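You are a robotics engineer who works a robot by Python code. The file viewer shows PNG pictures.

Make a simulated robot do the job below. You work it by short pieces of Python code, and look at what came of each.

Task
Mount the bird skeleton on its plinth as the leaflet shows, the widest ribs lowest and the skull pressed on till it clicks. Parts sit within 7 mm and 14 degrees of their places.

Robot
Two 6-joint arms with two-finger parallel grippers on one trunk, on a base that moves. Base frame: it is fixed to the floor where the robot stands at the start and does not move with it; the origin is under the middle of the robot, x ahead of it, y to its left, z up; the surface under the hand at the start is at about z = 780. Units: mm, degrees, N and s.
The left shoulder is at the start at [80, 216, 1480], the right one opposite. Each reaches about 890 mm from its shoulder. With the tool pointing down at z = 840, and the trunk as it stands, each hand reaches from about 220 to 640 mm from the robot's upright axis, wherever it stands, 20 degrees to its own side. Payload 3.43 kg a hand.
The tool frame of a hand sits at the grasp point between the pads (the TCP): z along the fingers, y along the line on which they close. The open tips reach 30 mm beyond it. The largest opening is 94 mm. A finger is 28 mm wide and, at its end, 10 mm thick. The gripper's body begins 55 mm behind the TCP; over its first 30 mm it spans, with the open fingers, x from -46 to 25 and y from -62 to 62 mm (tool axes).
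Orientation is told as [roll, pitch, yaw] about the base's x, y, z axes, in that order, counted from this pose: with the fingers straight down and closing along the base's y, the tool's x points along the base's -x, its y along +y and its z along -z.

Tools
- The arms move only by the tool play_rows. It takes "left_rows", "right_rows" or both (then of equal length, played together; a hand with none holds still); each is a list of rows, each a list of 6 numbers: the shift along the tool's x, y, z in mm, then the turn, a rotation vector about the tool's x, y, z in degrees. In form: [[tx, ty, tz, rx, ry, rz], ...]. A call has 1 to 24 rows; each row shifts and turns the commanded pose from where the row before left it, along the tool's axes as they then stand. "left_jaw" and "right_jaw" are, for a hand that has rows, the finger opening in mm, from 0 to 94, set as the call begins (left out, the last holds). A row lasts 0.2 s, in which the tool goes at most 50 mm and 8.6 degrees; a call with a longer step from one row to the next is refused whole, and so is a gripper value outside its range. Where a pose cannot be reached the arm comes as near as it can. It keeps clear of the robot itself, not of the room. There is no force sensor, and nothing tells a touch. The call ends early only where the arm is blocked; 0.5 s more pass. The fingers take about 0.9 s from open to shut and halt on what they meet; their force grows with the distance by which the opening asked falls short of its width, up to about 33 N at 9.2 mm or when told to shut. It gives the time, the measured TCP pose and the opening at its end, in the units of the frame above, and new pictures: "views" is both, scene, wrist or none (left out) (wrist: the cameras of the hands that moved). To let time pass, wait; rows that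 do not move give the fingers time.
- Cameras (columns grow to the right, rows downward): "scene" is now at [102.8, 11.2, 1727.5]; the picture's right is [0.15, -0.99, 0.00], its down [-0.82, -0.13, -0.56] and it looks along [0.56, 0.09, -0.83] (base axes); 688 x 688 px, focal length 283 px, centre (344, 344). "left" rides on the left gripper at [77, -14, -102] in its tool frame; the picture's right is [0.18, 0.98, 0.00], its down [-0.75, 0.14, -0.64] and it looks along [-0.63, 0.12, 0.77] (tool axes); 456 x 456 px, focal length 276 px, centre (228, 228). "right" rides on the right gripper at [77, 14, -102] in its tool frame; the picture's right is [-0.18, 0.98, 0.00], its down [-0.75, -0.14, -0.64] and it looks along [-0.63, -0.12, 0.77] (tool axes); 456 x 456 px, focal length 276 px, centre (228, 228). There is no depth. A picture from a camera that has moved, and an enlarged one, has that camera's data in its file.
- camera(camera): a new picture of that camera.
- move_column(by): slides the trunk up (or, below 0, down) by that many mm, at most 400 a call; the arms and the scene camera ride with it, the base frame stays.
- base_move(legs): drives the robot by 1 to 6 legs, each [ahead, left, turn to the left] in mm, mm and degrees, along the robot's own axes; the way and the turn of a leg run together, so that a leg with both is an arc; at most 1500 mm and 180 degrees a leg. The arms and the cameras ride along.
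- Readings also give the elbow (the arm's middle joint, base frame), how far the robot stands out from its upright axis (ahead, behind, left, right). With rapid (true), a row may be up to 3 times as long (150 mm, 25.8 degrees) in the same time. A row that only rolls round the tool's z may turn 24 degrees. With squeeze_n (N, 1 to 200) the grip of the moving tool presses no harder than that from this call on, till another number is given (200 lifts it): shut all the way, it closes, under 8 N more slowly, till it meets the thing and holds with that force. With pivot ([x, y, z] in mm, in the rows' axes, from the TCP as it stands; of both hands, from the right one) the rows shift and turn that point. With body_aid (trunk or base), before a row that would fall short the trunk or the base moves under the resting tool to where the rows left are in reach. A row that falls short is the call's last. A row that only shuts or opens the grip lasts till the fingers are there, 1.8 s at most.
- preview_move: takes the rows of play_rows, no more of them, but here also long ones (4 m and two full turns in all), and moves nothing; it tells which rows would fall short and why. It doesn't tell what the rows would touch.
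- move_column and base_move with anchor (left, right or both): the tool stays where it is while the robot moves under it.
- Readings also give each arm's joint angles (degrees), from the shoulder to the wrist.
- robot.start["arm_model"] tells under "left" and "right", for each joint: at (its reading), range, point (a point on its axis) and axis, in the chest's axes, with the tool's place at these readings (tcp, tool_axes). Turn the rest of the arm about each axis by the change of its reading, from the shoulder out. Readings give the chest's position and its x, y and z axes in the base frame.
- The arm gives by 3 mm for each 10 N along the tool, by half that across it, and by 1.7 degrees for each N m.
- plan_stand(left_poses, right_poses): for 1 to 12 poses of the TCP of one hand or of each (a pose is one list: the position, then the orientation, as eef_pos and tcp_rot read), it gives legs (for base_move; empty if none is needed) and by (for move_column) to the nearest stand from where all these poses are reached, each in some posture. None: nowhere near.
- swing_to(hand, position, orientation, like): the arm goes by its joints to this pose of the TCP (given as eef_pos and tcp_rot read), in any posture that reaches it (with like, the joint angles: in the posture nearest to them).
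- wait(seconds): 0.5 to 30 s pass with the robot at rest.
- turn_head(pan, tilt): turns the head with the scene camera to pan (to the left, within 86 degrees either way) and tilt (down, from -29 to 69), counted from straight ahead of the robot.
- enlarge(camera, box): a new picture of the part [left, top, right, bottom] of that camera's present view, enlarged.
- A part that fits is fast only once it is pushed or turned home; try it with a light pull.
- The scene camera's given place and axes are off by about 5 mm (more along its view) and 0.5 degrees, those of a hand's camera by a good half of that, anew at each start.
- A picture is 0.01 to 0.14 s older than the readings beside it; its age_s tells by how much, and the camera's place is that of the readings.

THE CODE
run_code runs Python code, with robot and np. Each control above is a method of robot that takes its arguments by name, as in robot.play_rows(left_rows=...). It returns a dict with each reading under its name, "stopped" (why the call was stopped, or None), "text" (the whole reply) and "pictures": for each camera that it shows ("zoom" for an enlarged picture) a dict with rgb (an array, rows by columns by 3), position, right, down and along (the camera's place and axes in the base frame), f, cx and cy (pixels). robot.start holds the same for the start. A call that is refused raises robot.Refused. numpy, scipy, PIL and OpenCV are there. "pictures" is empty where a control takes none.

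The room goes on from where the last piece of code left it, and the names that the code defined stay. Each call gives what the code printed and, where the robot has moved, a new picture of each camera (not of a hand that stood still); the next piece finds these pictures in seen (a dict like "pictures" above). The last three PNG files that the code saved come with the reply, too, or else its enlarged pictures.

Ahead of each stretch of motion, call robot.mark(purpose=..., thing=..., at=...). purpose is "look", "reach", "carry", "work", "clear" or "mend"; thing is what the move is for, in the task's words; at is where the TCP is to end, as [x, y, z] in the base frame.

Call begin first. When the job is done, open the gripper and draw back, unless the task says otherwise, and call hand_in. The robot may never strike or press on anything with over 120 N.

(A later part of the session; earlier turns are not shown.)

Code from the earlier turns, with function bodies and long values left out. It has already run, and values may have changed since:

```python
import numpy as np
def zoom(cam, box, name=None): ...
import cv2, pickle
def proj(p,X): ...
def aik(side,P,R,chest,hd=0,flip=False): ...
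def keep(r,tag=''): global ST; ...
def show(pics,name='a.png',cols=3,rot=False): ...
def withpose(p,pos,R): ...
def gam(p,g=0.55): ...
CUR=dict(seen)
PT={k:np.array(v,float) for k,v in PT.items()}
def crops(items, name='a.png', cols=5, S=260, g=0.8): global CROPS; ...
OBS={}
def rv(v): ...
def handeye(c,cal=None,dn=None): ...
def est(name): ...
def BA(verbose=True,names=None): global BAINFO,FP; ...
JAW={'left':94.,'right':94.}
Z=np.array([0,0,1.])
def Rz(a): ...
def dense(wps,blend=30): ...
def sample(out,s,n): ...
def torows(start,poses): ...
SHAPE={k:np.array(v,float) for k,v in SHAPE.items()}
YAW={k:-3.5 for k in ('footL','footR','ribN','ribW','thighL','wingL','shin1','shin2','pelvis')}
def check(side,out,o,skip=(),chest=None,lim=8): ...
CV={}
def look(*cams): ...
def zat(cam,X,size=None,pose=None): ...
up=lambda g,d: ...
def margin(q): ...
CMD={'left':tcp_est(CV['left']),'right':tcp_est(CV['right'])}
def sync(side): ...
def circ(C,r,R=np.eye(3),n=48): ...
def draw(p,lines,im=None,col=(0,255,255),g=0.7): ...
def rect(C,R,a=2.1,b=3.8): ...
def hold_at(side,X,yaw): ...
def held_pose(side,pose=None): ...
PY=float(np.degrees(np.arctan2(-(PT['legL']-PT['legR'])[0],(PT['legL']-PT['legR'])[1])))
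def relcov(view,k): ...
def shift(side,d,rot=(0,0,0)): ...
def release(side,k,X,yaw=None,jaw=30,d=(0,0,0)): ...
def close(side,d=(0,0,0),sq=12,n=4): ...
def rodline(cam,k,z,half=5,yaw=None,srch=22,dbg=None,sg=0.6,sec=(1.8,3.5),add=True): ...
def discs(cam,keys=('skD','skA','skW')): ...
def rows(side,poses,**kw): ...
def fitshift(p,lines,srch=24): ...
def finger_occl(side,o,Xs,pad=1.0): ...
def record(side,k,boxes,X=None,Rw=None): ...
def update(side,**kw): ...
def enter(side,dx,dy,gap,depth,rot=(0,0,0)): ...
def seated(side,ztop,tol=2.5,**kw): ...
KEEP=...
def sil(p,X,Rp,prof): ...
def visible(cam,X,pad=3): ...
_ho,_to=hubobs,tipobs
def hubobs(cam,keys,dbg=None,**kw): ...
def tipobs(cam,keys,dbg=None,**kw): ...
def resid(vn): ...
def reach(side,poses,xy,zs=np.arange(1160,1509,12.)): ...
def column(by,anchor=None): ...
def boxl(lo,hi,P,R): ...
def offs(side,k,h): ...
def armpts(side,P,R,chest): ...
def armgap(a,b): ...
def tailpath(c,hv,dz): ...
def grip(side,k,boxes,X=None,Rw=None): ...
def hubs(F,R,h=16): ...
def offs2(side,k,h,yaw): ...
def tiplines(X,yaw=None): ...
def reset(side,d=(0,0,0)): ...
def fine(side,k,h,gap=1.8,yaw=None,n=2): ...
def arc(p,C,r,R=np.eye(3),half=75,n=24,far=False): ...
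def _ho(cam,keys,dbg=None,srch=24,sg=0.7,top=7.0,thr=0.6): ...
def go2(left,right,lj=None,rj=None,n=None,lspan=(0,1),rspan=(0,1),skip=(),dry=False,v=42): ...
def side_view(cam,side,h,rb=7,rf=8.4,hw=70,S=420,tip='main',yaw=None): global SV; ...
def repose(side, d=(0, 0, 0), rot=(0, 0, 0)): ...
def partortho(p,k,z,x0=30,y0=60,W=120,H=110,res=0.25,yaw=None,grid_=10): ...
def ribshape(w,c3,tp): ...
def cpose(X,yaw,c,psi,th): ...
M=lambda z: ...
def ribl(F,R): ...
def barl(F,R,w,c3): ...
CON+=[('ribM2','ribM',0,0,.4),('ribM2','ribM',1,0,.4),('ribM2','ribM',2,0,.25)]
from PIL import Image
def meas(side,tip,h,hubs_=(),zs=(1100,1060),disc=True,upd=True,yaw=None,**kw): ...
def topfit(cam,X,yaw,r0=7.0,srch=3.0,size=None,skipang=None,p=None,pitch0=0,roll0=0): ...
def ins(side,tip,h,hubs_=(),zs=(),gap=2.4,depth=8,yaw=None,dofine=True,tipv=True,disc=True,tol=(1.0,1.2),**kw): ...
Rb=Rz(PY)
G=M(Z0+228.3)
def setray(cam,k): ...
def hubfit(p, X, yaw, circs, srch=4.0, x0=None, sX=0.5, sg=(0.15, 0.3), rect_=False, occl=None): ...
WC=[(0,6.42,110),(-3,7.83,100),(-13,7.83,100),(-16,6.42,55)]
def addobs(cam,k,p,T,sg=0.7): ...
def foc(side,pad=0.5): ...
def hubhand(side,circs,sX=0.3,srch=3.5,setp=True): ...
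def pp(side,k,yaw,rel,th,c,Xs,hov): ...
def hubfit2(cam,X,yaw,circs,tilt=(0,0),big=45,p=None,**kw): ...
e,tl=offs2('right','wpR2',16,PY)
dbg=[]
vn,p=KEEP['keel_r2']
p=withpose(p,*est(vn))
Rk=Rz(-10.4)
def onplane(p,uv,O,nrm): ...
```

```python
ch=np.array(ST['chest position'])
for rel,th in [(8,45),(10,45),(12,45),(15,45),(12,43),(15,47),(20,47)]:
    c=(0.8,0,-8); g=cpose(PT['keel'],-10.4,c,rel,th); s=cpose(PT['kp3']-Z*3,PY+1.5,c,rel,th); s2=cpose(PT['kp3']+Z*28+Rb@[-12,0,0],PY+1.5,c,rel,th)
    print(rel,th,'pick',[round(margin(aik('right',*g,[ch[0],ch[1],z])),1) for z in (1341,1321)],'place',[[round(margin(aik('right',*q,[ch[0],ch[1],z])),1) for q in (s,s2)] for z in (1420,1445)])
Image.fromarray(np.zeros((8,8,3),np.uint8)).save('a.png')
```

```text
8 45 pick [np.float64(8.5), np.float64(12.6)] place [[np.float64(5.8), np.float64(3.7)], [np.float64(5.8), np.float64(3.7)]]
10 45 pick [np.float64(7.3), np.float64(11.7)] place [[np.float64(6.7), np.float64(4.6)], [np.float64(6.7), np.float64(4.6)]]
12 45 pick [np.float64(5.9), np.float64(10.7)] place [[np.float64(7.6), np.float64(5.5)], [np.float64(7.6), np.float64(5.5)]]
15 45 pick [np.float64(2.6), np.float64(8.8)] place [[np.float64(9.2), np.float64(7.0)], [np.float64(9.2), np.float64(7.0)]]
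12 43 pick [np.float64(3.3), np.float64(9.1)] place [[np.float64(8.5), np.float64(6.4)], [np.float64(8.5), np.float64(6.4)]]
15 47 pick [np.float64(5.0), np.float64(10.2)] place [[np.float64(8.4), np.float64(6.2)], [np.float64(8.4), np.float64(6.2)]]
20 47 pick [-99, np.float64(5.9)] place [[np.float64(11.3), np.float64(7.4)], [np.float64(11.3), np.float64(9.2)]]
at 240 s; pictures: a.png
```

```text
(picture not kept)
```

```python
look('left'); hubobs('left',['vA','vB']); BA(False); sync('left')
VC=[(0,7.0,110),(-3,8.4,60),(-15,8.4,30),(-18,7,25)]
p=zat('left',PT['vA']-Z*8); RA=Rz(YAW['vA'])
def ell(p,C,ax,Rr):
    A=Rr@np.diag(ax); d=np.linalg.solve(A,p['position']-C); d/=np.linalg.norm(d); e1=np.cross(d,[.3,.2,1]); e1/=np.linalg.norm(e1); e2=np.cross(d,e1); a=np.linspace(0,2*np.pi,41)
    return C+(np.outer(np.cos(a),e1)+np.outer(np.sin(a),e2))@A.T
def vert(p,X,Rr): return [rect(X,Rr),circ(X,7,Rr)]+[circ(X+Rr[:,2]*z,r,Rr) for z,r in ((-3,8.4),(-15,8.4),(-18,7))]+[ell(p,X+Rr@[0,s*10.5,-9],(4.3,5.5,4.3),Rr) for s in (1,-1)]+[ell(p,X+Rr@[s*7.5,0,-9],(3,2.3,5),Rr) for s in (1,-1)]
show([draw(p,vert(p,PT['vA'],RA)),gam(p,.7)],'a.png',rot=True)
gK=cpose(PT['keel'],-10.4,(0.8,0,-8),10,45); gA=cpose(PT['vA'],YAW['vA'],(0,0,-7.5),-45,45)
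P0,R0c=CMD['right']; RW=[(P0+[0,0,24],R0c,10),(P0+[12,-70,36],R0c,45),(gK[0]+[-50,50,85],gK[1],40),up(gK,26)]
go2([up(gA,0.5)],RW,lspan=(0.4,0.95),dry=True)
```

```text
rms [0.82, 0.91, 0.43, 0.5, 0.74, 0.41] bad []
sync left [-1.06  0.31 -1.4 ] [-0.03  0.08  0.02]
left joint margin 42.3  {'tipA': (3.9, 'vA', 0.91), 'tipB': (4.1, 'vA', 0.91)}
right joint margin 3.8 (array([ -19.,    3.,    0.,  143.,  -19., -101.,   12.]), 0.17) {'tipA': (5.9, 'girdle', 0.0), 'tipB': (7.0, 'wingR', 0.0)}
rows 18 arm gap 151 at 0 every row is in reach
at 240 s; pictures: scene, a.png
```

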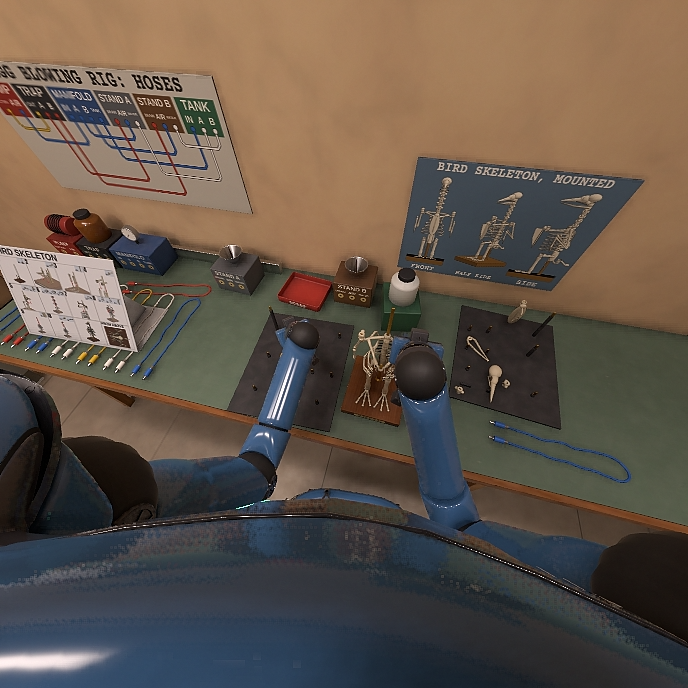

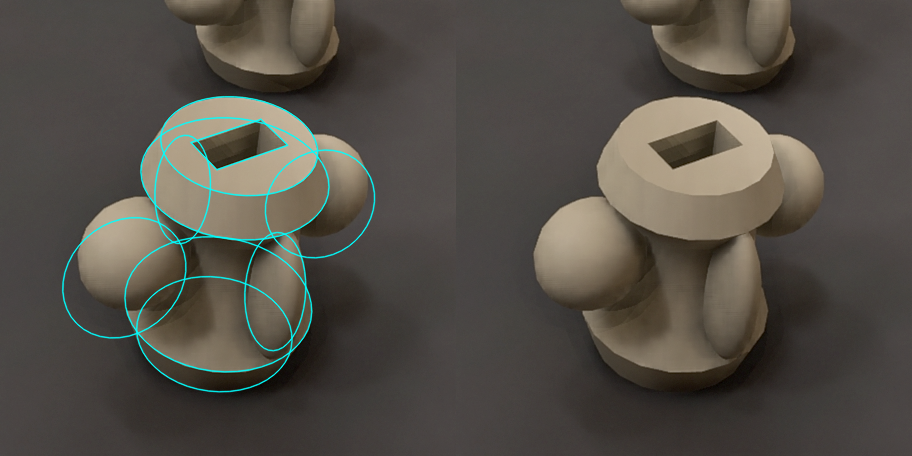

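```python
def vert(p,X,Rr): return [rect(X,Rr),circ(X,7,Rr)]+[circ(X+Rr[:,2]*z,r,Rr) for z,r in ((-3,8.4),(-15,8.4),(-18,7))]+[ell(p,X+Rr@[0,s*9.7,-7.1],(4.2,5,4.2),Rr) for s in (1,-1)]+[ell(p,X+Rr@[s*7.5,0,-9.5],(3,2.1,5.2),Rr) for s in (1,-1)]
for k in ('vA','vB','vC','vD'): SHAPE[k]=np.array([[0,0,-3,7.],[0,0,-9,7],[0,0,-13,7],[0,10,-7.1,4.5],[0,-10,-7.1,4.5],[7.5,0,-9.5,3],[-7.5,0,-9.5,3]])
gA=cpose(PT['vA'],YAW['vA'],(0,0,-6.8),-55,45)
RW=[(P0+[0,0,24],R0c,10),(P0+[24,-72,34],R0c,45),(gK[0]+[-50,50,85],gK[1],40),up(gK,26)]
robot.mark(purpose='reach',thing='breastbone',at=gK[0].round(1).tolist())
go2([(*up(gA,14),8),gA],RW,lspan=(0.35,0.95))
look('left','right','scene'); dbg=[]; discs('scene'); _to('scene',['main','kp3'],dbg,srch=14); hubobs('scene',['vC','vD','jaw'])
_ho('left',['vA','vB'],dbg,srch=40); BA(False)
KC=[(0,6.42,110),(-3,7.83,100)]
T,Rr,o,p=hubfit2('right',PT['keel'],-10.4,KC,(0,-2.5)); addobs('right','keel',p,T)
BA(False); sync('left'); sync('right'); print(Rb.T@(PT['kp3']-G),BAINFO['sd'][BAINFO['o_p']+3*BAINFO['pi']['kp3']:][:3])
P,R=CMD['left']; print('left corner',Rz(YAW['vA']-55).T@(P+R@[13.5,0,29.7]-PT['vA']))
pl=zat('left',PT['vA']-Z*8)
show([o,draw(pl,vert(pl,PT['vA'],RA)),gam(CUR['right'],.7)],'a.png',rot=True); crops(dbg,'b.png',S=200)
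```

```text
left joint margin 44.1  {'tipA': (5.3, 'vA', 0.96), 'tipB': (5.2, 'vA', 0.96)}
right joint margin 5.2 (array([ -22.,    4.,    0.,  142.,  -21., -100.,   14.]), 0.16) {'tipA': (5.9, 'girdle', 0.0), 'tipB': (7.0, 'wingR', 0.0)}
rows 18 arm gap 151 at 0 every row is in reach
left t 243.4 read-cmd [ 0.93 -1.09  0.13] [ 0.16 -0.14  0.07] open 27.7
right t 243.4 read-cmd [-2.84 -0.62 -0.63] [ 0.28  0.1  -0.02] open 27.7
discs ['skD', 'skA', 'skW']
rms [0.82, 0.91, 0.43, 0.51, 0.73, 0.41] bad []
coarse [1.03 0.52] 0.68
hubfit shift [-0.05 -0.01 -0.04] roll,pitch [ 0.01 -2.35] sd [0.17 0.36] circles [(0, np.float64(6.44)), (np.float64(-2.98), np.float64(7.83))]
rms [0.82, 0.91, 0.43, 0.51, 0.73, 0.41] bad []
sync left [ 0.61 -0.54 -0.18] [ 0.19 -0.11  0.16]
sync right [-2.4  -0.11 -1.3 ] [ 0.26  0.03 -0.01]
[-80.22  -1.67  -5.34] [0.4  0.22 0.46]
left corner [ 0.37 -0.65 -6.97]
at 243 s; pictures: scene, right, left, a.png, b.png
```

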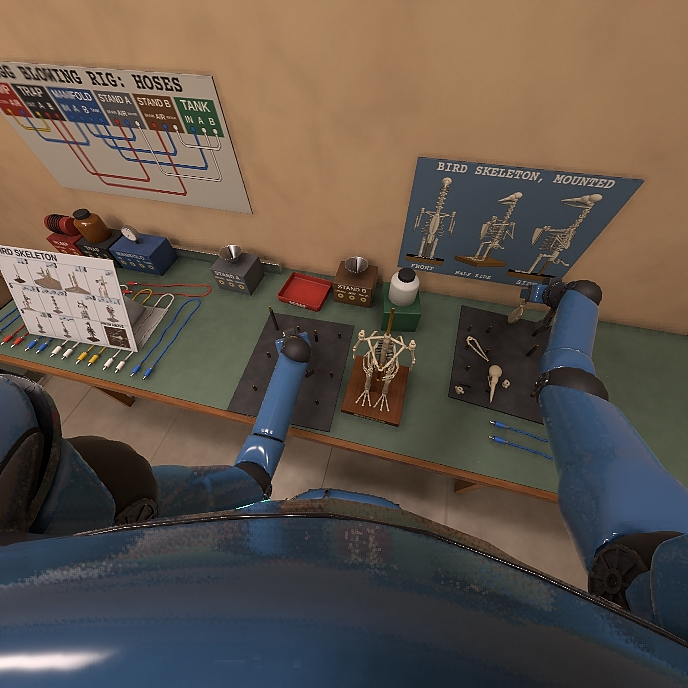

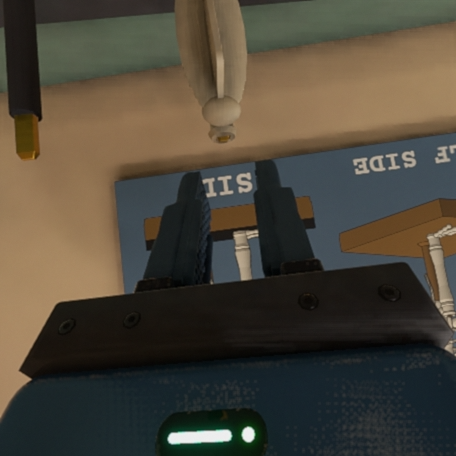

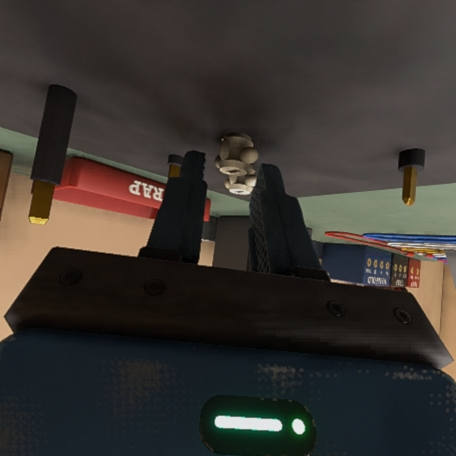

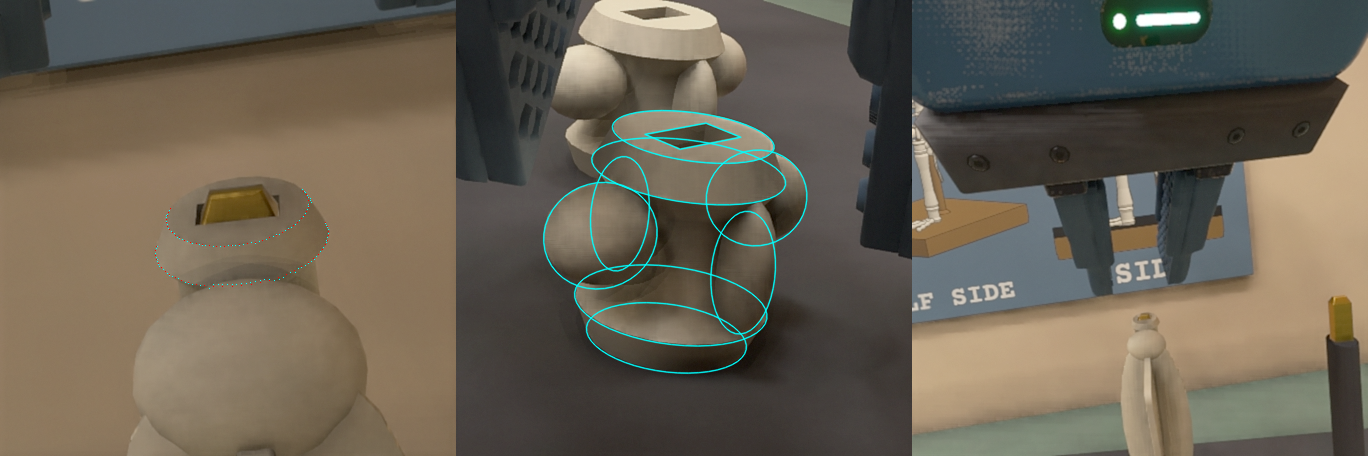

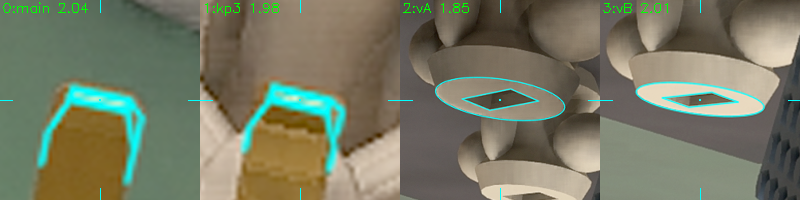

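```python
gK=cpose(PT['keel'],-10.4,(1.0,0,-8),10,45)
tl=(CMD['left'][0]+Rz(YAW['vA']-55)@[-0.3,0.6,0],CMD['left'][1])
pl=dense([CMD['right'],(*up(gK,12),6),gK]); check('right',pl[0],JAW['right'])
r=keep(robot.play_rows(left_rows=torows(CMD['left'],[tl])+[[0]*6]*4,right_rows=torows(CMD['right'],sample(*pl,5)),left_jaw=0,squeeze_n=18)); CMD['left']=tl; CMD['right']=gK; JAW['left']=r['left_opening']; print(r['time'],r['left_opening'],r['right_opening'],r['stopped'])
look('left','right'); dbg=[]
PT['vA2']=PT['vA'].copy(); YAW['vA2']=YAW['vA']; CON.extend([('vA2','vA',0,0,0.4),('vA2','vA',1,0,0.4),('vA2','vA',2,0,0.15)])
_ho('left',['vA2','vB'],dbg,srch=30); BA(False)
T,Rr,o,p=hubfit2('right',PT['keel'],-10.4,KC,(0,-2.5)); addobs('right','keel',p,T)
BA(False); sync('left'); sync('right'); print(PT['vA2']-PT['vA'])
P,R=CMD['right']; print('right corner',Rz(-0.4).T@(P+R@[13.5,0,29.7]-PT['keel']))
pl=zat('left',PT['vA']-Z*8)
show([o,draw(pl,vert(pl,PT['vA2'],RA)),gam(pl,.7)],'a.png',rot=True); crops(dbg,'b.png',S=200)
```

```text
right joint margin 7.4  {'tipA': (7.3, 'keel', 0.93), 'tipB': (6.7, 'keel', 0.93)}
244.8 15.0 27.7 None
rms [0.82, 0.91, 0.43, 0.52, 0.74, 0.43] bad []
coarse [-1.07 -0.68] 0.97
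hubfit shift [-0.14  0.    0.01] roll,pitch [-0.03 -2.05] sd [0.14 0.29] circles [(0, np.float64(6.46)), (np.float64(-2.99), np.float64(7.84))]
rms [0.83, 0.91, 0.43, 0.52, 0.74, 0.43] bad []
sync left [-0.45 -0.04 -0.33] [-0.    0.05  0.02]
sync right [ 1.24  0.02 -0.27] [ 0.07  0.09 -0.19]
[0.38 0.3  0.22]
right corner [ 2.19 -0.23 -8.28]
at 245 s; pictures: scene, right, left, a.png, b.png
```

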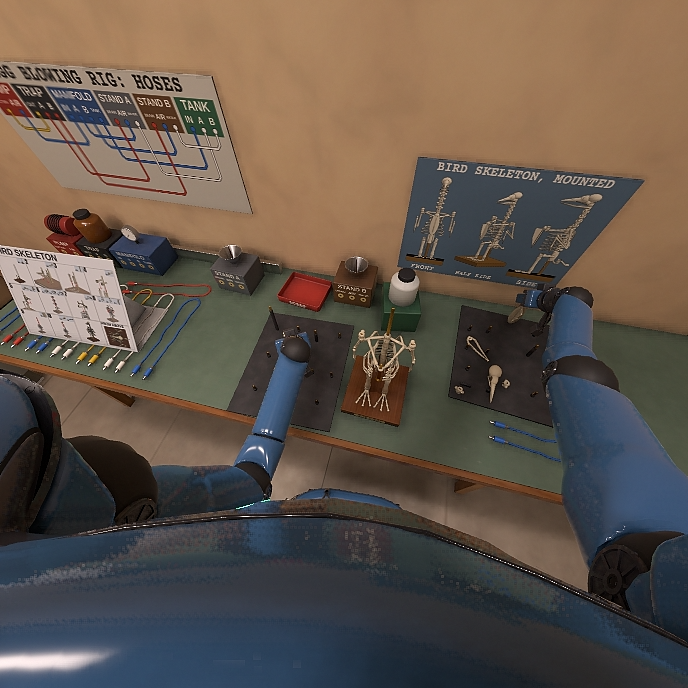

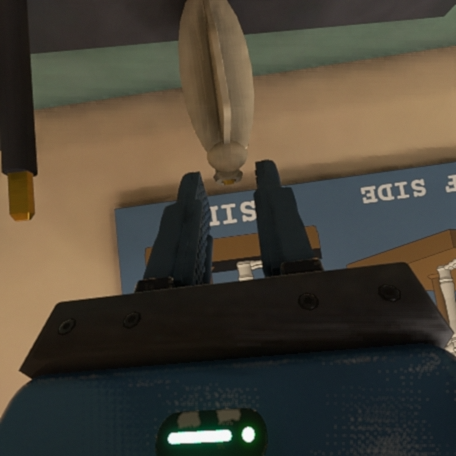

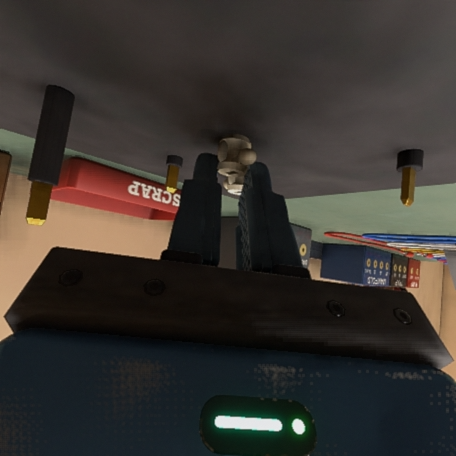

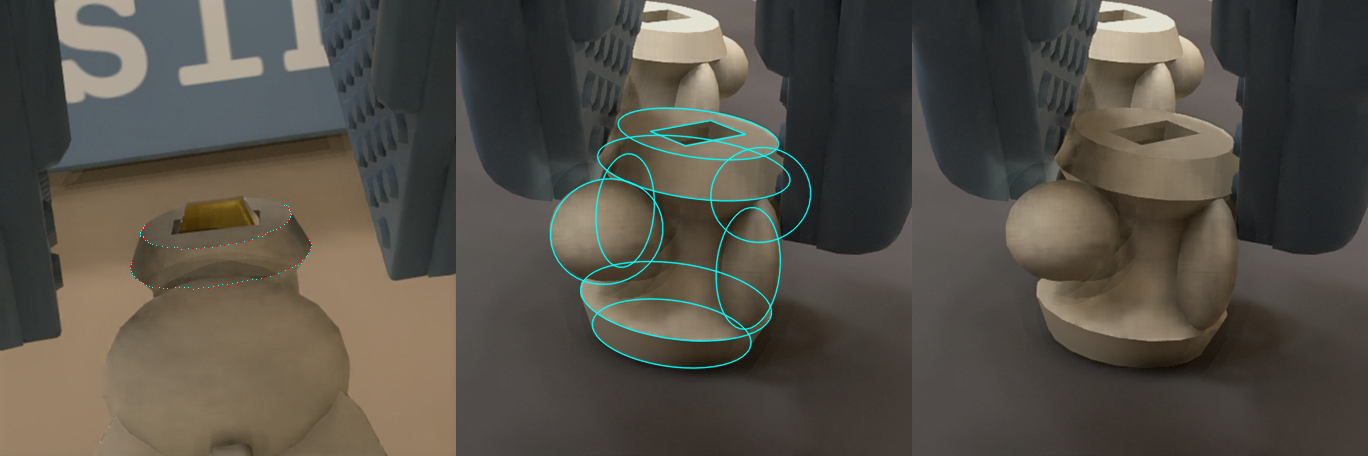

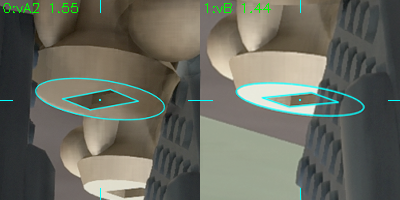

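```python
OBS.pop((CV['left'],'vB')); BA(False); sync('left')
grip('left','vA',[[200,120,275,195]],X=PT['vA2'],Rw=Rz(YAW['vA']))
close('right',d=(-1.2,0.2,0),sq=26,n=4)
look('right'); PT['keel2']=PT['keel'].copy(); CON.extend([('keel2','keel',0,0,0.3),('keel2','keel',1,0,0.3),('keel2','keel',2,0,0.15)]); YAW['keel2']=-10.4
T,Rr,o,p=hubfit2('right',PT['keel'],-10.4,KC,(0,-2.2)); addobs('right','keel2',p,T); BA(False); sync('right')
T,Rr,o,p=hubfit2('right',PT['keel2'],-10.4,KC,(0,-2.2),big=8,sX=.15); print(T-PT['keel'],ST['left_opening'])
SH=[[0,0,-3,7],[0,0,-11,6],[-12.5,0,-8.5,6.5],[-12.5,4,-8.5,5.5],[-12.5,-4,-8.5,5.5]]
for z in range(-16,-100,-5):
    w=17*np.sqrt(max(0.02,1-((z+54)/47)**2))
    for y in np.linspace(-w+3,w-3,5): SH.append([-12,y,z,3])
    for x in np.arange(-16,-37.5+max(0,(-z-20))*0.27,-4): SH.append([x,0,z,2])
SHAPE['keel']=np.array(SH,float)
grip('right','keel',[[190,130,270,210],[150,10,290,150]],X=T,Rw=Rr)
show([o,draw(p,[rect(T,Rr)]),gam(CUR['right'],.7)],'a.png',rot=True)
```

```text
rms [0.83, 0.92, 0.43, 0.52, 0.74, 0.41] bad []
sync left [ 0.08 -0.08 -0.26] [-0.02  0.02 -0.01]
in hand [ 7.7  -0.08 24.68] 
closed 246.4 13.0
coarse [ 0.65 -0.99] 0.89
hubfit shift [ 0.04 -0.18 -0.21] roll,pitch [0.41 0.31] sd [0.59 0.92] circles [(0, np.float64(6.42)), (np.float64(-2.91), np.float64(7.82))]
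rms [0.83, 0.91, 0.43, 0.52, 0.75, 0.42] bad []
sync right [ 0.88 -0.53 -1.09] [ 0.03 -0.01  0.1 ]
coarse [0.16 0.24] 0.9
hubfit shift [ 0.01  0.07 -0.09] roll,pitch [-0.43 -1.52] sd [0.54 0.94] circles [(0, np.float64(6.43)), (np.float64(-2.96), np.float64(7.82))]
[-0.11 -0.41  0.04] 15.0
in hand [ 8.31  0.09 21.7 ]
at 246 s; pictures: scene, right, a.png
```

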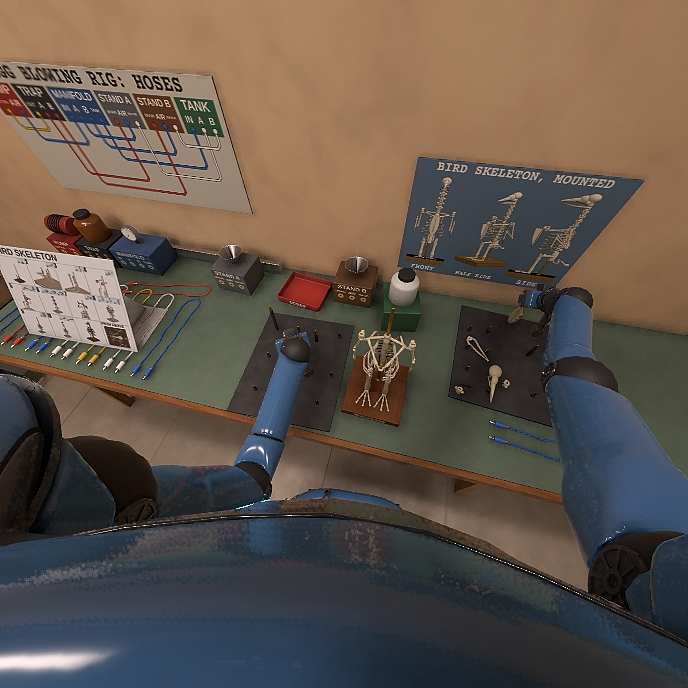

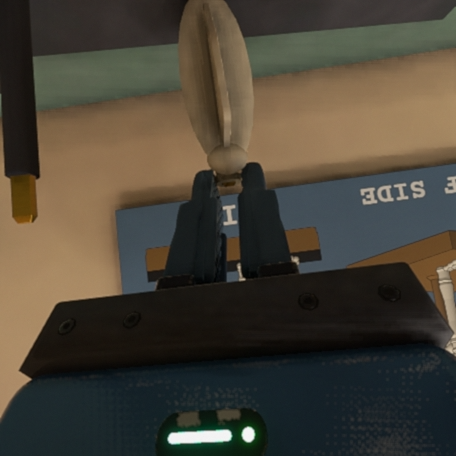

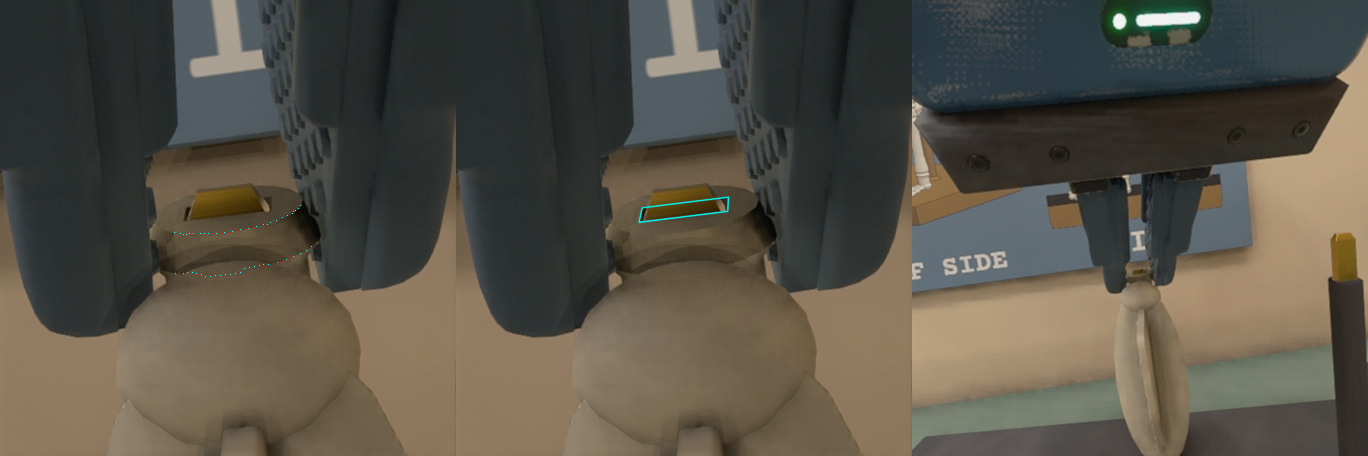

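```python
grip('right','keel',[[190,130,270,210],[150,10,290,150]],X=T,Rw=Rz(-10.4)@rv([0,-2.2,0]))
robot.mark(purpose='carry',thing='breastbone',at=hold_at('right',PT['kp3']-Z*3,PY+1.3)[0].round(1).tolist())
column(106)
look('right','left'); ims=update('right',st=(.5,.5,.5),sr=(2,2,1))+update('left',st=(.4,.4,.4),sr=(1.5,1.5,1.5))
KY=PY+1.3; kp=PT['kp3']
hv=hold_at('right',kp+Rb@[-3,0,16+7],KY)
RW=[(*hold_at('right',[860,-265,1035],-9),40),(*hold_at('right',kp+Rb@[-14,-120,34],KY),60),(*hold_at('right',kp+Rb@[-12,-6,27],KY),8),hv]
WL=hold_at('left',[635,310,1092],PY)
go2([WL],RW,lspan=(0.1,0.8),dry=True,skip=('post_keel',))
hp,hR=handeye('left'); cam=dict(position=WL[0]+WL[1]@hp); Rc=WL[1]@hR; y=Rc.T@(kp-cam['position']); print(y[:2]/y[2]*276+228,y,finger_occl('left',15,np.array([WL[1].T@(kp-WL[0])]),3))
show(ims,'a.png',rot=True)
```

```text
in hand [ 8.31  0.09 21.7 ] 
left read-cmd [ 0.04  0.48 -0.71] [ 0.    0.01 -0.03]
right read-cmd [ 0.73  0.02 -0.19] [-0.03  0.12 -0.14]
t 248.3 chest [128.6, 182.1, 1443.2] 
in-hand change [-0.15 -0.05  0.08  0.06 -0.16 -0.12] sd [0.15 0.04 0.06 0.04 0.11 0.17] n 2438 of 2707
in-hand change [-0.01 -0.   -0.02 -0.1  -0.09 -0.15] sd [0.12 0.12 0.06 0.13 0.17 0.2 ] n 1324 of 1698
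left joint margin 10.2  {}
right joint margin 3.0 (array([-22., -21.,   0., 144., -12., -82.,  16.]), 0.8) {'held': (3.9, 'girdle', 0.99)}
rows 23 arm gap 108 at 22 every row is in reach
[46.7  97.97] [-146.36 -104.97  222.82] [False]
at 248 s; pictures: scene, right, left, a.png
```

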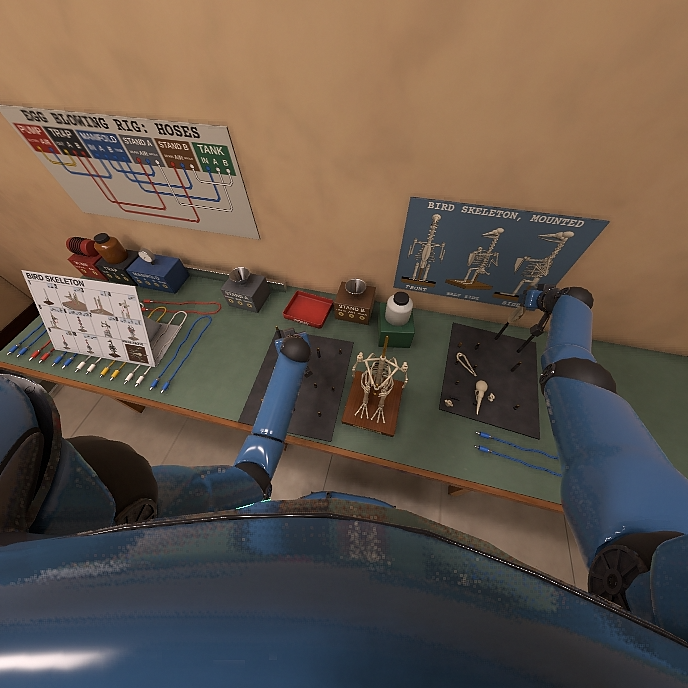

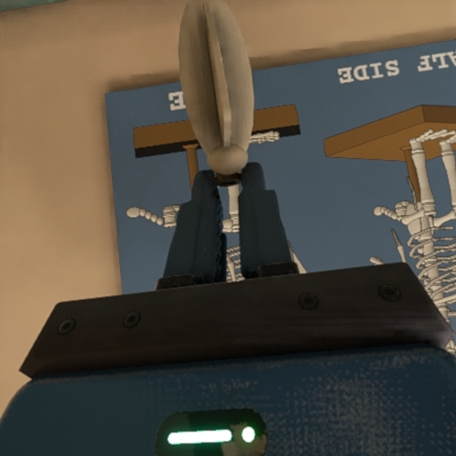

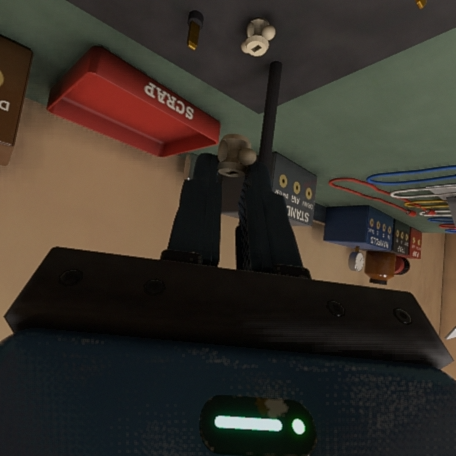

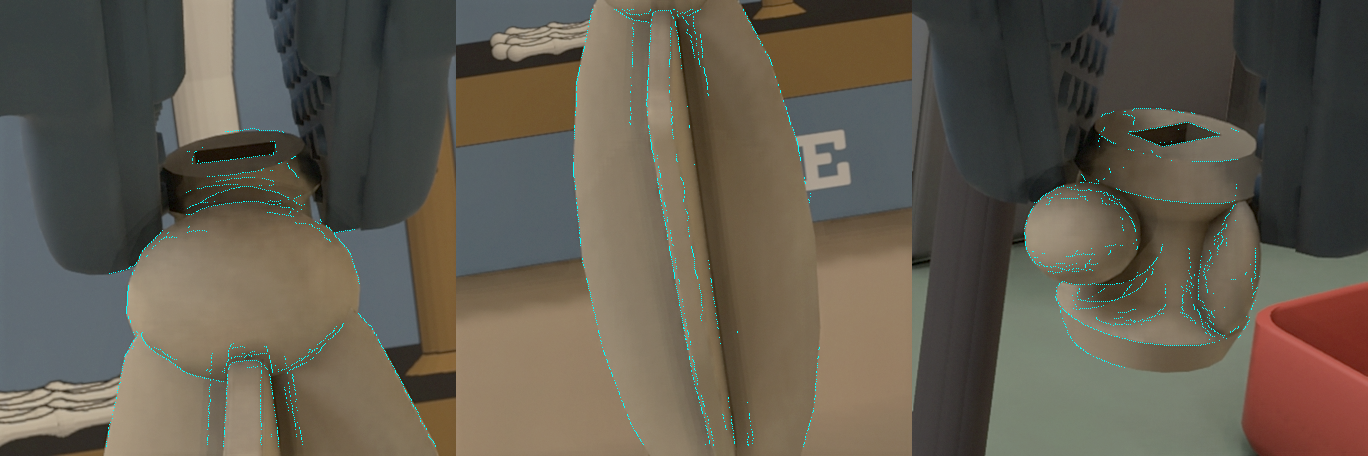

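```python
hv=hold_at('right',kp+Rb@[-3,0,16+7],KY)
RW=[(*hold_at('right',[860,-265,1035],-9),40),(*hold_at('right',kp+Rb@[14,-125,32],KY),50),(*hold_at('right',kp+Rb@[-11,-32,27],KY),14),(*hold_at('right',kp+Rb@[-9,-3,25],KY),4),hv]
WL=hold_at('left',[628,310,1088],PY)
go2([WL],RW,lspan=(0.1,0.8),skip=('post_keel',),n=24)
look('right','left','scene'); dbg=[]
rodline('right','main',1060,half=4,dbg=dbg); rodline('right','main',1085,half=4,dbg=dbg); hubobs('right',['jaw'],dbg); discs('right')
_to('left',['kp3'],dbg,srch=40); rodline('left','main',1050,half=4,dbg=dbg); rodline('left','main',1075,half=4,dbg=dbg); hubobs('left',['jaw'],dbg)
crops(dbg,'b.png',S=200)
show([gam(CUR['right'],.7),gam(CUR['left'],.7),gam(zat('left',kp+Z*5),.7)],'a.png',rot=True)
```

```text
left joint margin 10.5  {}
right joint margin 5.3 (array([-22., -18.,   0., 142., -12., -82.,  15.]), 0.76) {'held': (3.9, 'girdle', 0.99)}
rows 24 arm gap 104 at 23 every row is in reach
left t 253.3 read-cmd [-1.27  0.41 -0.12] [-0.09 -0.08  0.04] open 14.9
right t 253.3 read-cmd [-1.48  0.85  0.44] [-0.21 -0.23 -0.3 ] open 13.0
discs ['skW']
at 253 s; pictures: scene, right, left, b.png, a.png
```

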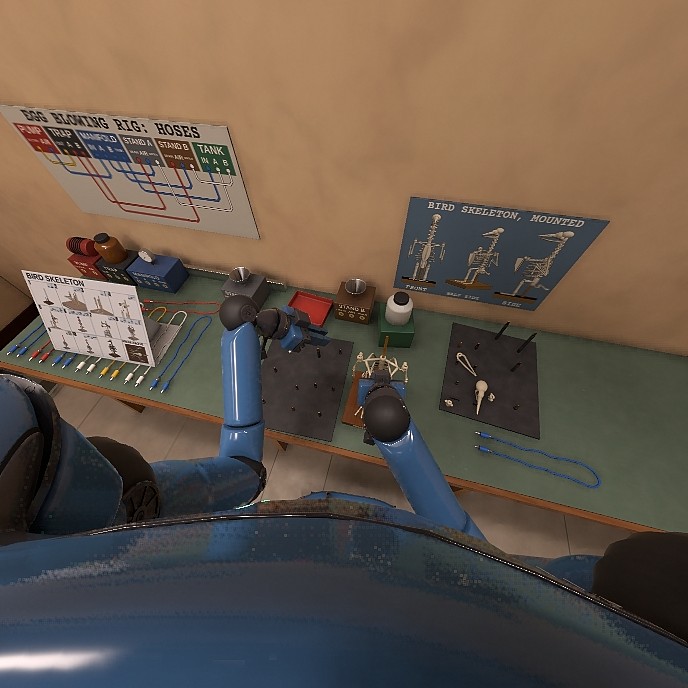

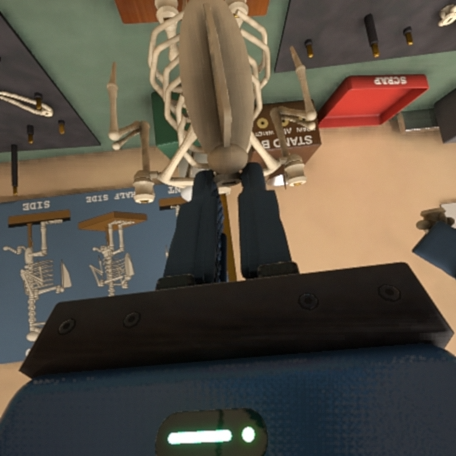

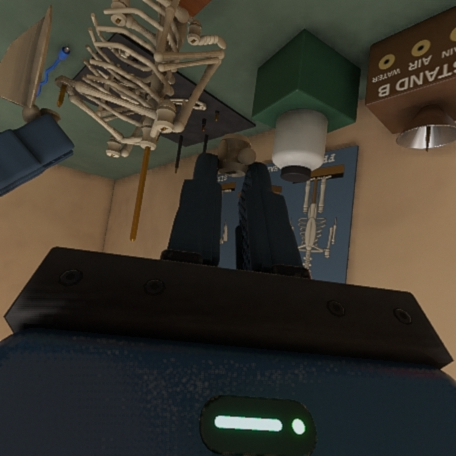

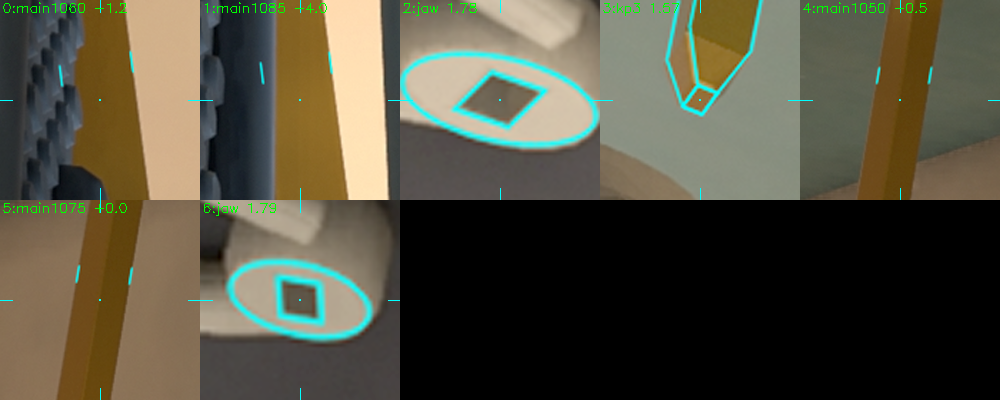

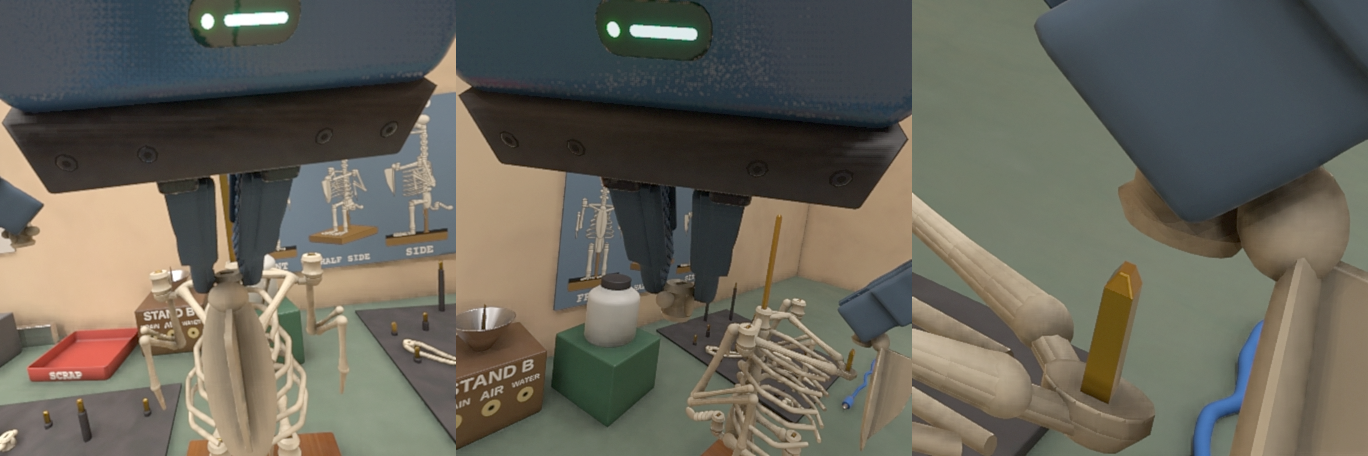

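```python
for k in list(OBS):
    if k[0]==CV['right'] and k[1].startswith('main@'): OBS.pop(k)
dbg=[]; tipobs('left',['main'],dbg); discs('left'); discs('scene'); tipobs('scene',['main']); hubobs('right',['vB'],dbg); hubobs('scene',['vC','vD','jaw']); BA(False)
PT['wtL']=G+Rb@[-15,60.4,0.5]; PT['wtR']=G+Rb@[-12.5,-60.4,1.2]; YAW['wtL']=PY; YAW['wtR']=PY
ims=[]
for cam in ('right','left','scene'):
    for k,t in (('wtL',(-2,2.5)),('wtR',(2,2.5))):
        try:
            T,Rr,o,p=hubfit2(cam,PT[k],PY,WC if cam!='scene' else WC[:2],t,big=40 if cam=='right' else 20,srch=2); addobs(cam,k,p,T,sg=0.9); u=proj(p,T-Z*6).astype(int); hw=int(p['f']*16/np.linalg.norm(T-p['position'])); ims.append(cv2.resize(o[max(0,u[1]-hw):u[1]+hw,max(0,u[0]-hw):u[0]+hw],(300,300)))
        except Exception as e: print(cam,k,e)
BA(False); sync('right'); sync('left'); print(resid(CV['right']),resid(CV['left']))
for k in ('kp3','wtL','wtR'): print(k,Rb.T@(PT[k]-G))
print(offs2('right','kp3',16,KY))
show(ims,'c.png'); crops(dbg,'b.png',S=200); side_view('left','right',16,rb=6.42,rf=7.83,tip='kp3',hw=110)
```

```text
discs ['skW']
discs ['skD', 'skA', 'skW']
rms [0.82, 0.91, 0.43, 0.52, 0.75, 0.42] bad []
coarse [0.72 1.73] 1.69
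hubfit shift [-0.4  -0.03 -0.01] roll,pitch [-2.17  1.22] sd [0.15 0.28] circles [(0, np.float64(6.43)), (np.float64(-2.97), np.float64(7.82)), (np.float64(-12.95), np.float64(7.83)), (np.float64(-16.33), np.float64(6.45))]
coarse [0.  1.1] 1.8
hubfit shift [-0.48  0.01  0.03] roll,pitch [1.6  1.21] sd [0.14 0.28] circles [(0, np.float64(6.45)), (np.float64(-2.99), np.float64(7.84)), (np.float64(-12.96), np.float64(7.84)), (np.float64(-16.3), np.float64(6.45))]
coarse [0.11 1.79] 1.54
hubfit shift [-0.08  0.09 -0.19] roll,pitch [-0.89  1.74] sd [0.29 0.19] circles [(0, np.float64(6.41)), (np.float64(-3.0), np.float64(7.84)), (np.float64(-12.88), np.float64(7.82)), (np.float64(-16.14), np.float64(6.44))]
coarse [0.4  0.95] 1.67
hubfit shift [-0.19  0.02 -0.03] roll,pitch [1.78 1.21] sd [0.39 0.2 ] circles [(0, np.float64(6.43)), (np.float64(-2.98), np.float64(7.83)), (np.float64(-12.98), np.float64(7.81)), (np.float64(-16.24), np.float64(6.44))]
coarse [0.54 1.21] 1.53
hubfit shift [-0.01 -0.    0.06] roll,pitch [-2.07  0.38] sd [1.55 2.43] circles [(0, np.float64(6.43)), (np.float64(-3.0), np.float64(7.83))]
coarse [0.25 0.6 ] 1.56
hubfit shift [-0.02 -0.01  0.13] roll,pitch [ 1.36 -0.31] sd [1.52 2.4 ] circles [(0, np.float64(6.44)), (np.float64(-3.0), np.float64(7.83))]
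rms [0.82, 0.91, 0.43, 0.52, 0.75, 0.42] bad []
sync right [-1.61  0.84  0.08] [-0.25 -0.15 -0.31]
sync left [-1.69  0.83  0.16] [-0.23 -0.08 -0.05]
{'jaw': [-0.6, 0.0], 'skW': [0.4, 0.1], 'wtL': [0.1, -0.2], 'wtR': [-0.2, 0.0]} {'kp3': [-0.1, 0.0], 'main@l117_1050': [-0.1, -0.0], 'main@l117_1075': [-0.1, -0.0], 'jaw': [-0.1, 0.1], 'skW': [0.1, -0.2], 'wtL': [0.1, 0.4], 'wtR': [0.2, 0.2]}
kp3 [-79.82  -1.43  -5.66]
wtL [-14.87  59.75   2.15]
wtR [-12.87 -60.41   2.35]
(array([-4.96,  0.32,  7.43]), array([-0.24, -0.18, -0.31]))
Traceback (most recent call last):
  File "code175", line 15, in <module>
    show(ims,'c.png'); crops(dbg,'b.png',S=200); side_view('left','right',16,rb=6.42,rf=7.83,tip='kp3',hw=110)
                       ~~~~~^^^^^^^^^^^^^^^^^^^
  File "code21", line 13, in crops
    show(ims,name,cols)
    ~~~~^^^^^^^^^^^^^^^
  File "code15", line 4, in show
    h=max(i.shape[0] for i in ims); w=max(i.shape[1] for i in ims)
ValueError: max() iterable argument is empty
at 253 s; pictures: c.png
```

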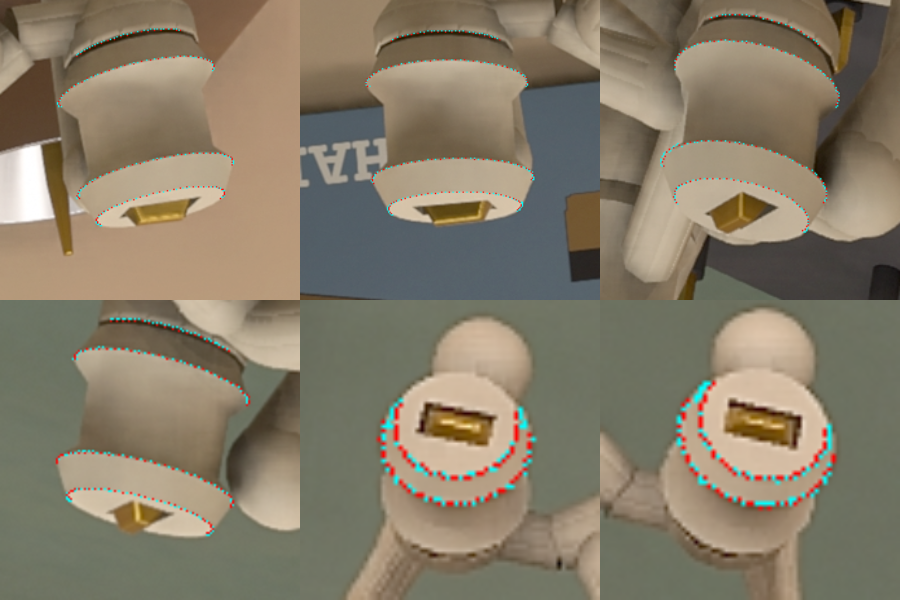

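```python
side_view('left','right',16,rb=6.42,rf=7.83,tip='kp3',hw=110)
X,Rp=held_pose('right'); p=zat('left',X-Z*50,size=None); p=withpose(zoom('left',[0,0,140,140]),*est(CV['left']))
show([draw(p,[ell(p,X+Rp@[-12.5,0,-8.5],(6.5,9.5,6.5),Rp),ell(p,X+Rp@[-12,0,-54],(3.5,17,47),Rp),circ(PT['kp3']-Z*18,7)])],'c.png',rot=True)
```

```text
B px [204.62 236.73] tip px [303.16 170.26] per mm xyz [[16.3, 6.2], [2.8, -4.1], [-2.7, 13.4]] ray [ 0.92  0.09 -0.39] [16.2  0.1]
at 253 s; pictures: a.png, c.png
```

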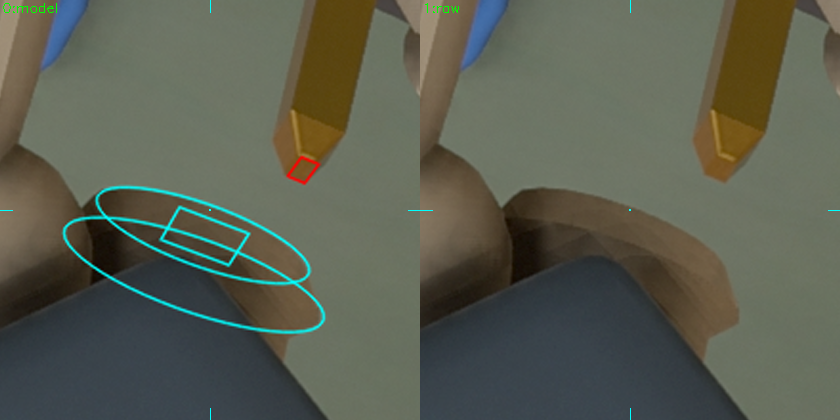

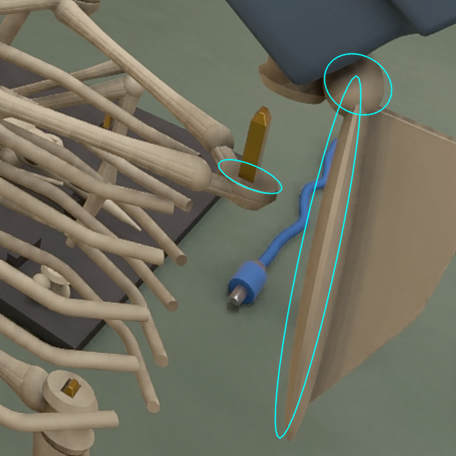

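```python
repose('right',d=(-0.25,0,0))
fine('right','kp3',16,gap=2.4,yaw=KY,n=3)
def tie(cam,ks=('wtL','wtR')):
    for k in ks:
        if visible(cam,PT[k]):
            T,Rr,o,p=hubfit2(cam,PT[k],PY,WC[:3],(-2 if k=='wtL' else 1.7,1.2),big=30,srch=2); addobs(cam,k,p,T,sg=0.9)
look('right','left'); dbg=[]; hubobs('right',['jaw'],dbg); discs('right'); tie('right'); tie('left'); _to('left',['kp3'],dbg,srch=20); rodline('left','main',1075,half=4); hubobs('left',['jaw'])
BA(False); sync('right'); print(offs2('right','kp3',16,KY),resid(CV['right']))
side_view('left','right',16,rb=6.42,rf=7.83,tip='kp3',hw=110)
```

```text
right t 254.2 read-cmd [ 1.89  0.5  -0.68] [0.25 0.07 0.5 ] open 13.0  
discs ['skW']
coarse [-0.14 -0.28] 1.61
hubfit shift [-0.25 -0.02  0.09] roll,pitch [-1.97  0.64] sd [0.14 0.26] circles [(0, np.float64(6.45)), (np.float64(-3.01), np.float64(7.85)), (np.float64(-13.07), np.float64(7.85))]
coarse [ 0.79 -0.29] 1.83
hubfit shift [-0.33 -0.01  0.13] roll,pitch [1.49 0.72] sd [0.13 0.28] circles [(0, np.float64(6.46)), (np.float64(-3.02), np.float64(7.86)), (np.float64(-13.05), np.float64(7.87))]
coarse [-0.58 -0.34] 1.64
hubfit shift [-0.07  0.02  0.03] roll,pitch [-1.83  1.16] sd [0.35 0.21] circles [(0, np.float64(6.43)), (np.float64(-3.01), np.float64(7.85)), (np.float64(-12.98), np.float64(7.84))]
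coarse [-0.37 -0.35] 1.76
hubfit shift [-0.06 -0.05  0.09] roll,pitch [1.19 0.94] sd [0.39 0.2 ] circles [(0, np.float64(6.45)), (np.float64(-3.02), np.float64(7.84)), (np.float64(-13.03), np.float64(7.83))]
rms [0.82, 0.91, 0.43, 0.52, 0.75, 0.42] bad []
sync right [1.57 0.3  0.04] [0.22 0.04 0.41]
(array([1.44, 0.63, 2.77]), array([0.21, 0.07, 0.41])) {'jaw': [-0.1, -0.1], 'skW': [-0.1, 0.1], 'wtL': [-0.3, 0.2], 'wtR': [0.6, 0.0]}
B px [204.79 236.22] tip px [187.64 193.74] per mm xyz [[15.6, 6.2], [3.1, -4.1], [-2.6, 13.1]] ray [ 0.91  0.1  -0.39] [15.6  0.1]
at 254 s; pictures: scene, right, a.png
```

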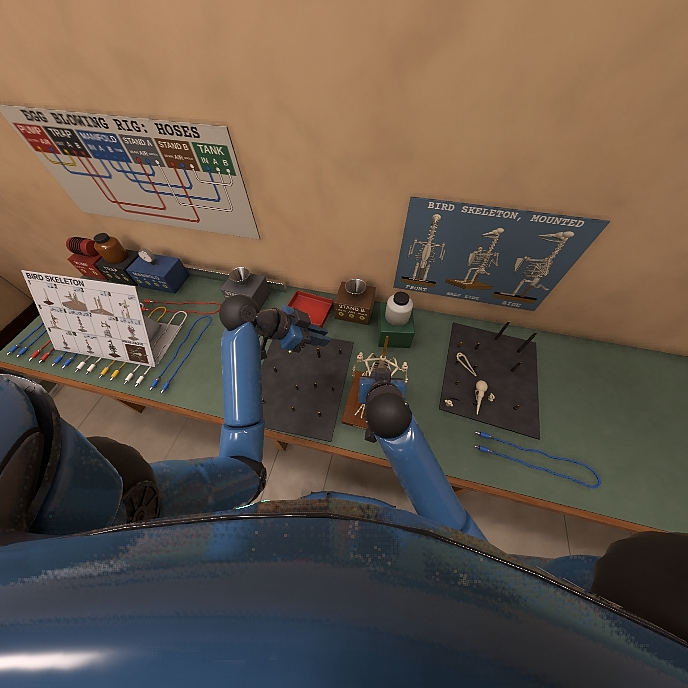

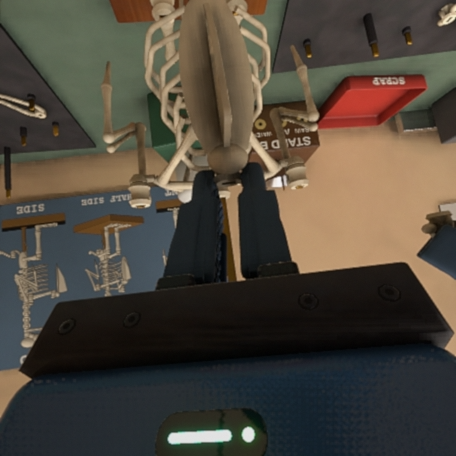

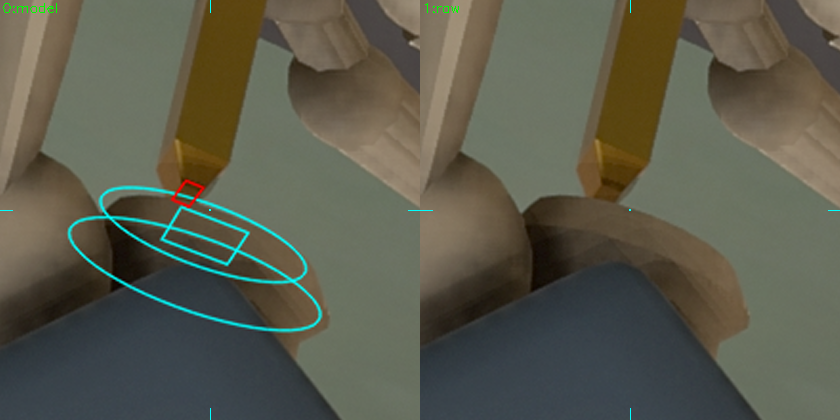

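```python
def sidefit(cam,side,h,tip,circs,yaw,arc=(-70,100),big=14):
    X,Rp=held_pose(side); B=X-Rp[:,2]*h; p=zat(cam,B); d=Rp.T@(p['position']-B); a0=np.arctan2(d[1],d[0]); L=[]
    for z,r,a1,a2 in circs:
        a=a0+np.radians(np.arange(a1,a2+1,4.)); L.append(B+np.c_[r*np.cos(a),r*np.sin(a),0*a+z]@Rp.T)
    s,sc=fitshift(p,L,big); Lt=[l for l in tiplines(PT[tip],yaw)[1:]]; Lt=[np.array([l[0]*.5+l[1]*.5,l[1],l[2]]) for l in Lt]; st_,sct=fitshift(p,Lt,8)
    J=np.array([proj(p,B+Rz(yaw)@v)-proj(p,B) for v in np.eye(3)]).T
    q=dict(p); q['cx']+=s[0]; q['cy']+=s[1]; im=draw(q,L); q=dict(p); q['cx']+=st_[0]; q['cy']+=st_[1]; im=draw(q,Lt,im,(255,0,0)); u=proj(p,B).astype(int)
    dxz=np.linalg.solve(J[:,[0,2]],s-st_); print('hub shift',s,round(sc,2),'tip shift',st_,'-> dx,dz',dxz.round(2)); return dxz,cv2.resize(im[max(0,u[1]-100):u[1]+100,max(0,u[0]-100):u[0]+100],(600,600),interpolation=cv2.INTER_CUBIC)
dxz,im=sidefit('left','right',16,'kp3',[(0,6.42,-75,60),(3,7.83,-105,-30)],KY); show([im],'a.png',rot=True)
ims=update('right',st=(.3,.3,.3),sr=(2,2,1)); print(offs2('right','kp3',16,KY))
```

```text
hub shift [4.9 3.8] 1.37 tip shift [-0.5  4.6] -> dx,dz [ 0.59 -0.39]
in-hand change [ 0.07 -0.01 -0.02  0.13 -0.14 -0.28] sd [0.14 0.04 0.06 0.04 0.12 0.16] n 2348 of 2707
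(array([1.54, 0.65, 2.75]), array([ 0.34, -0.07,  0.12]))
at 254 s; pictures: a.png
```

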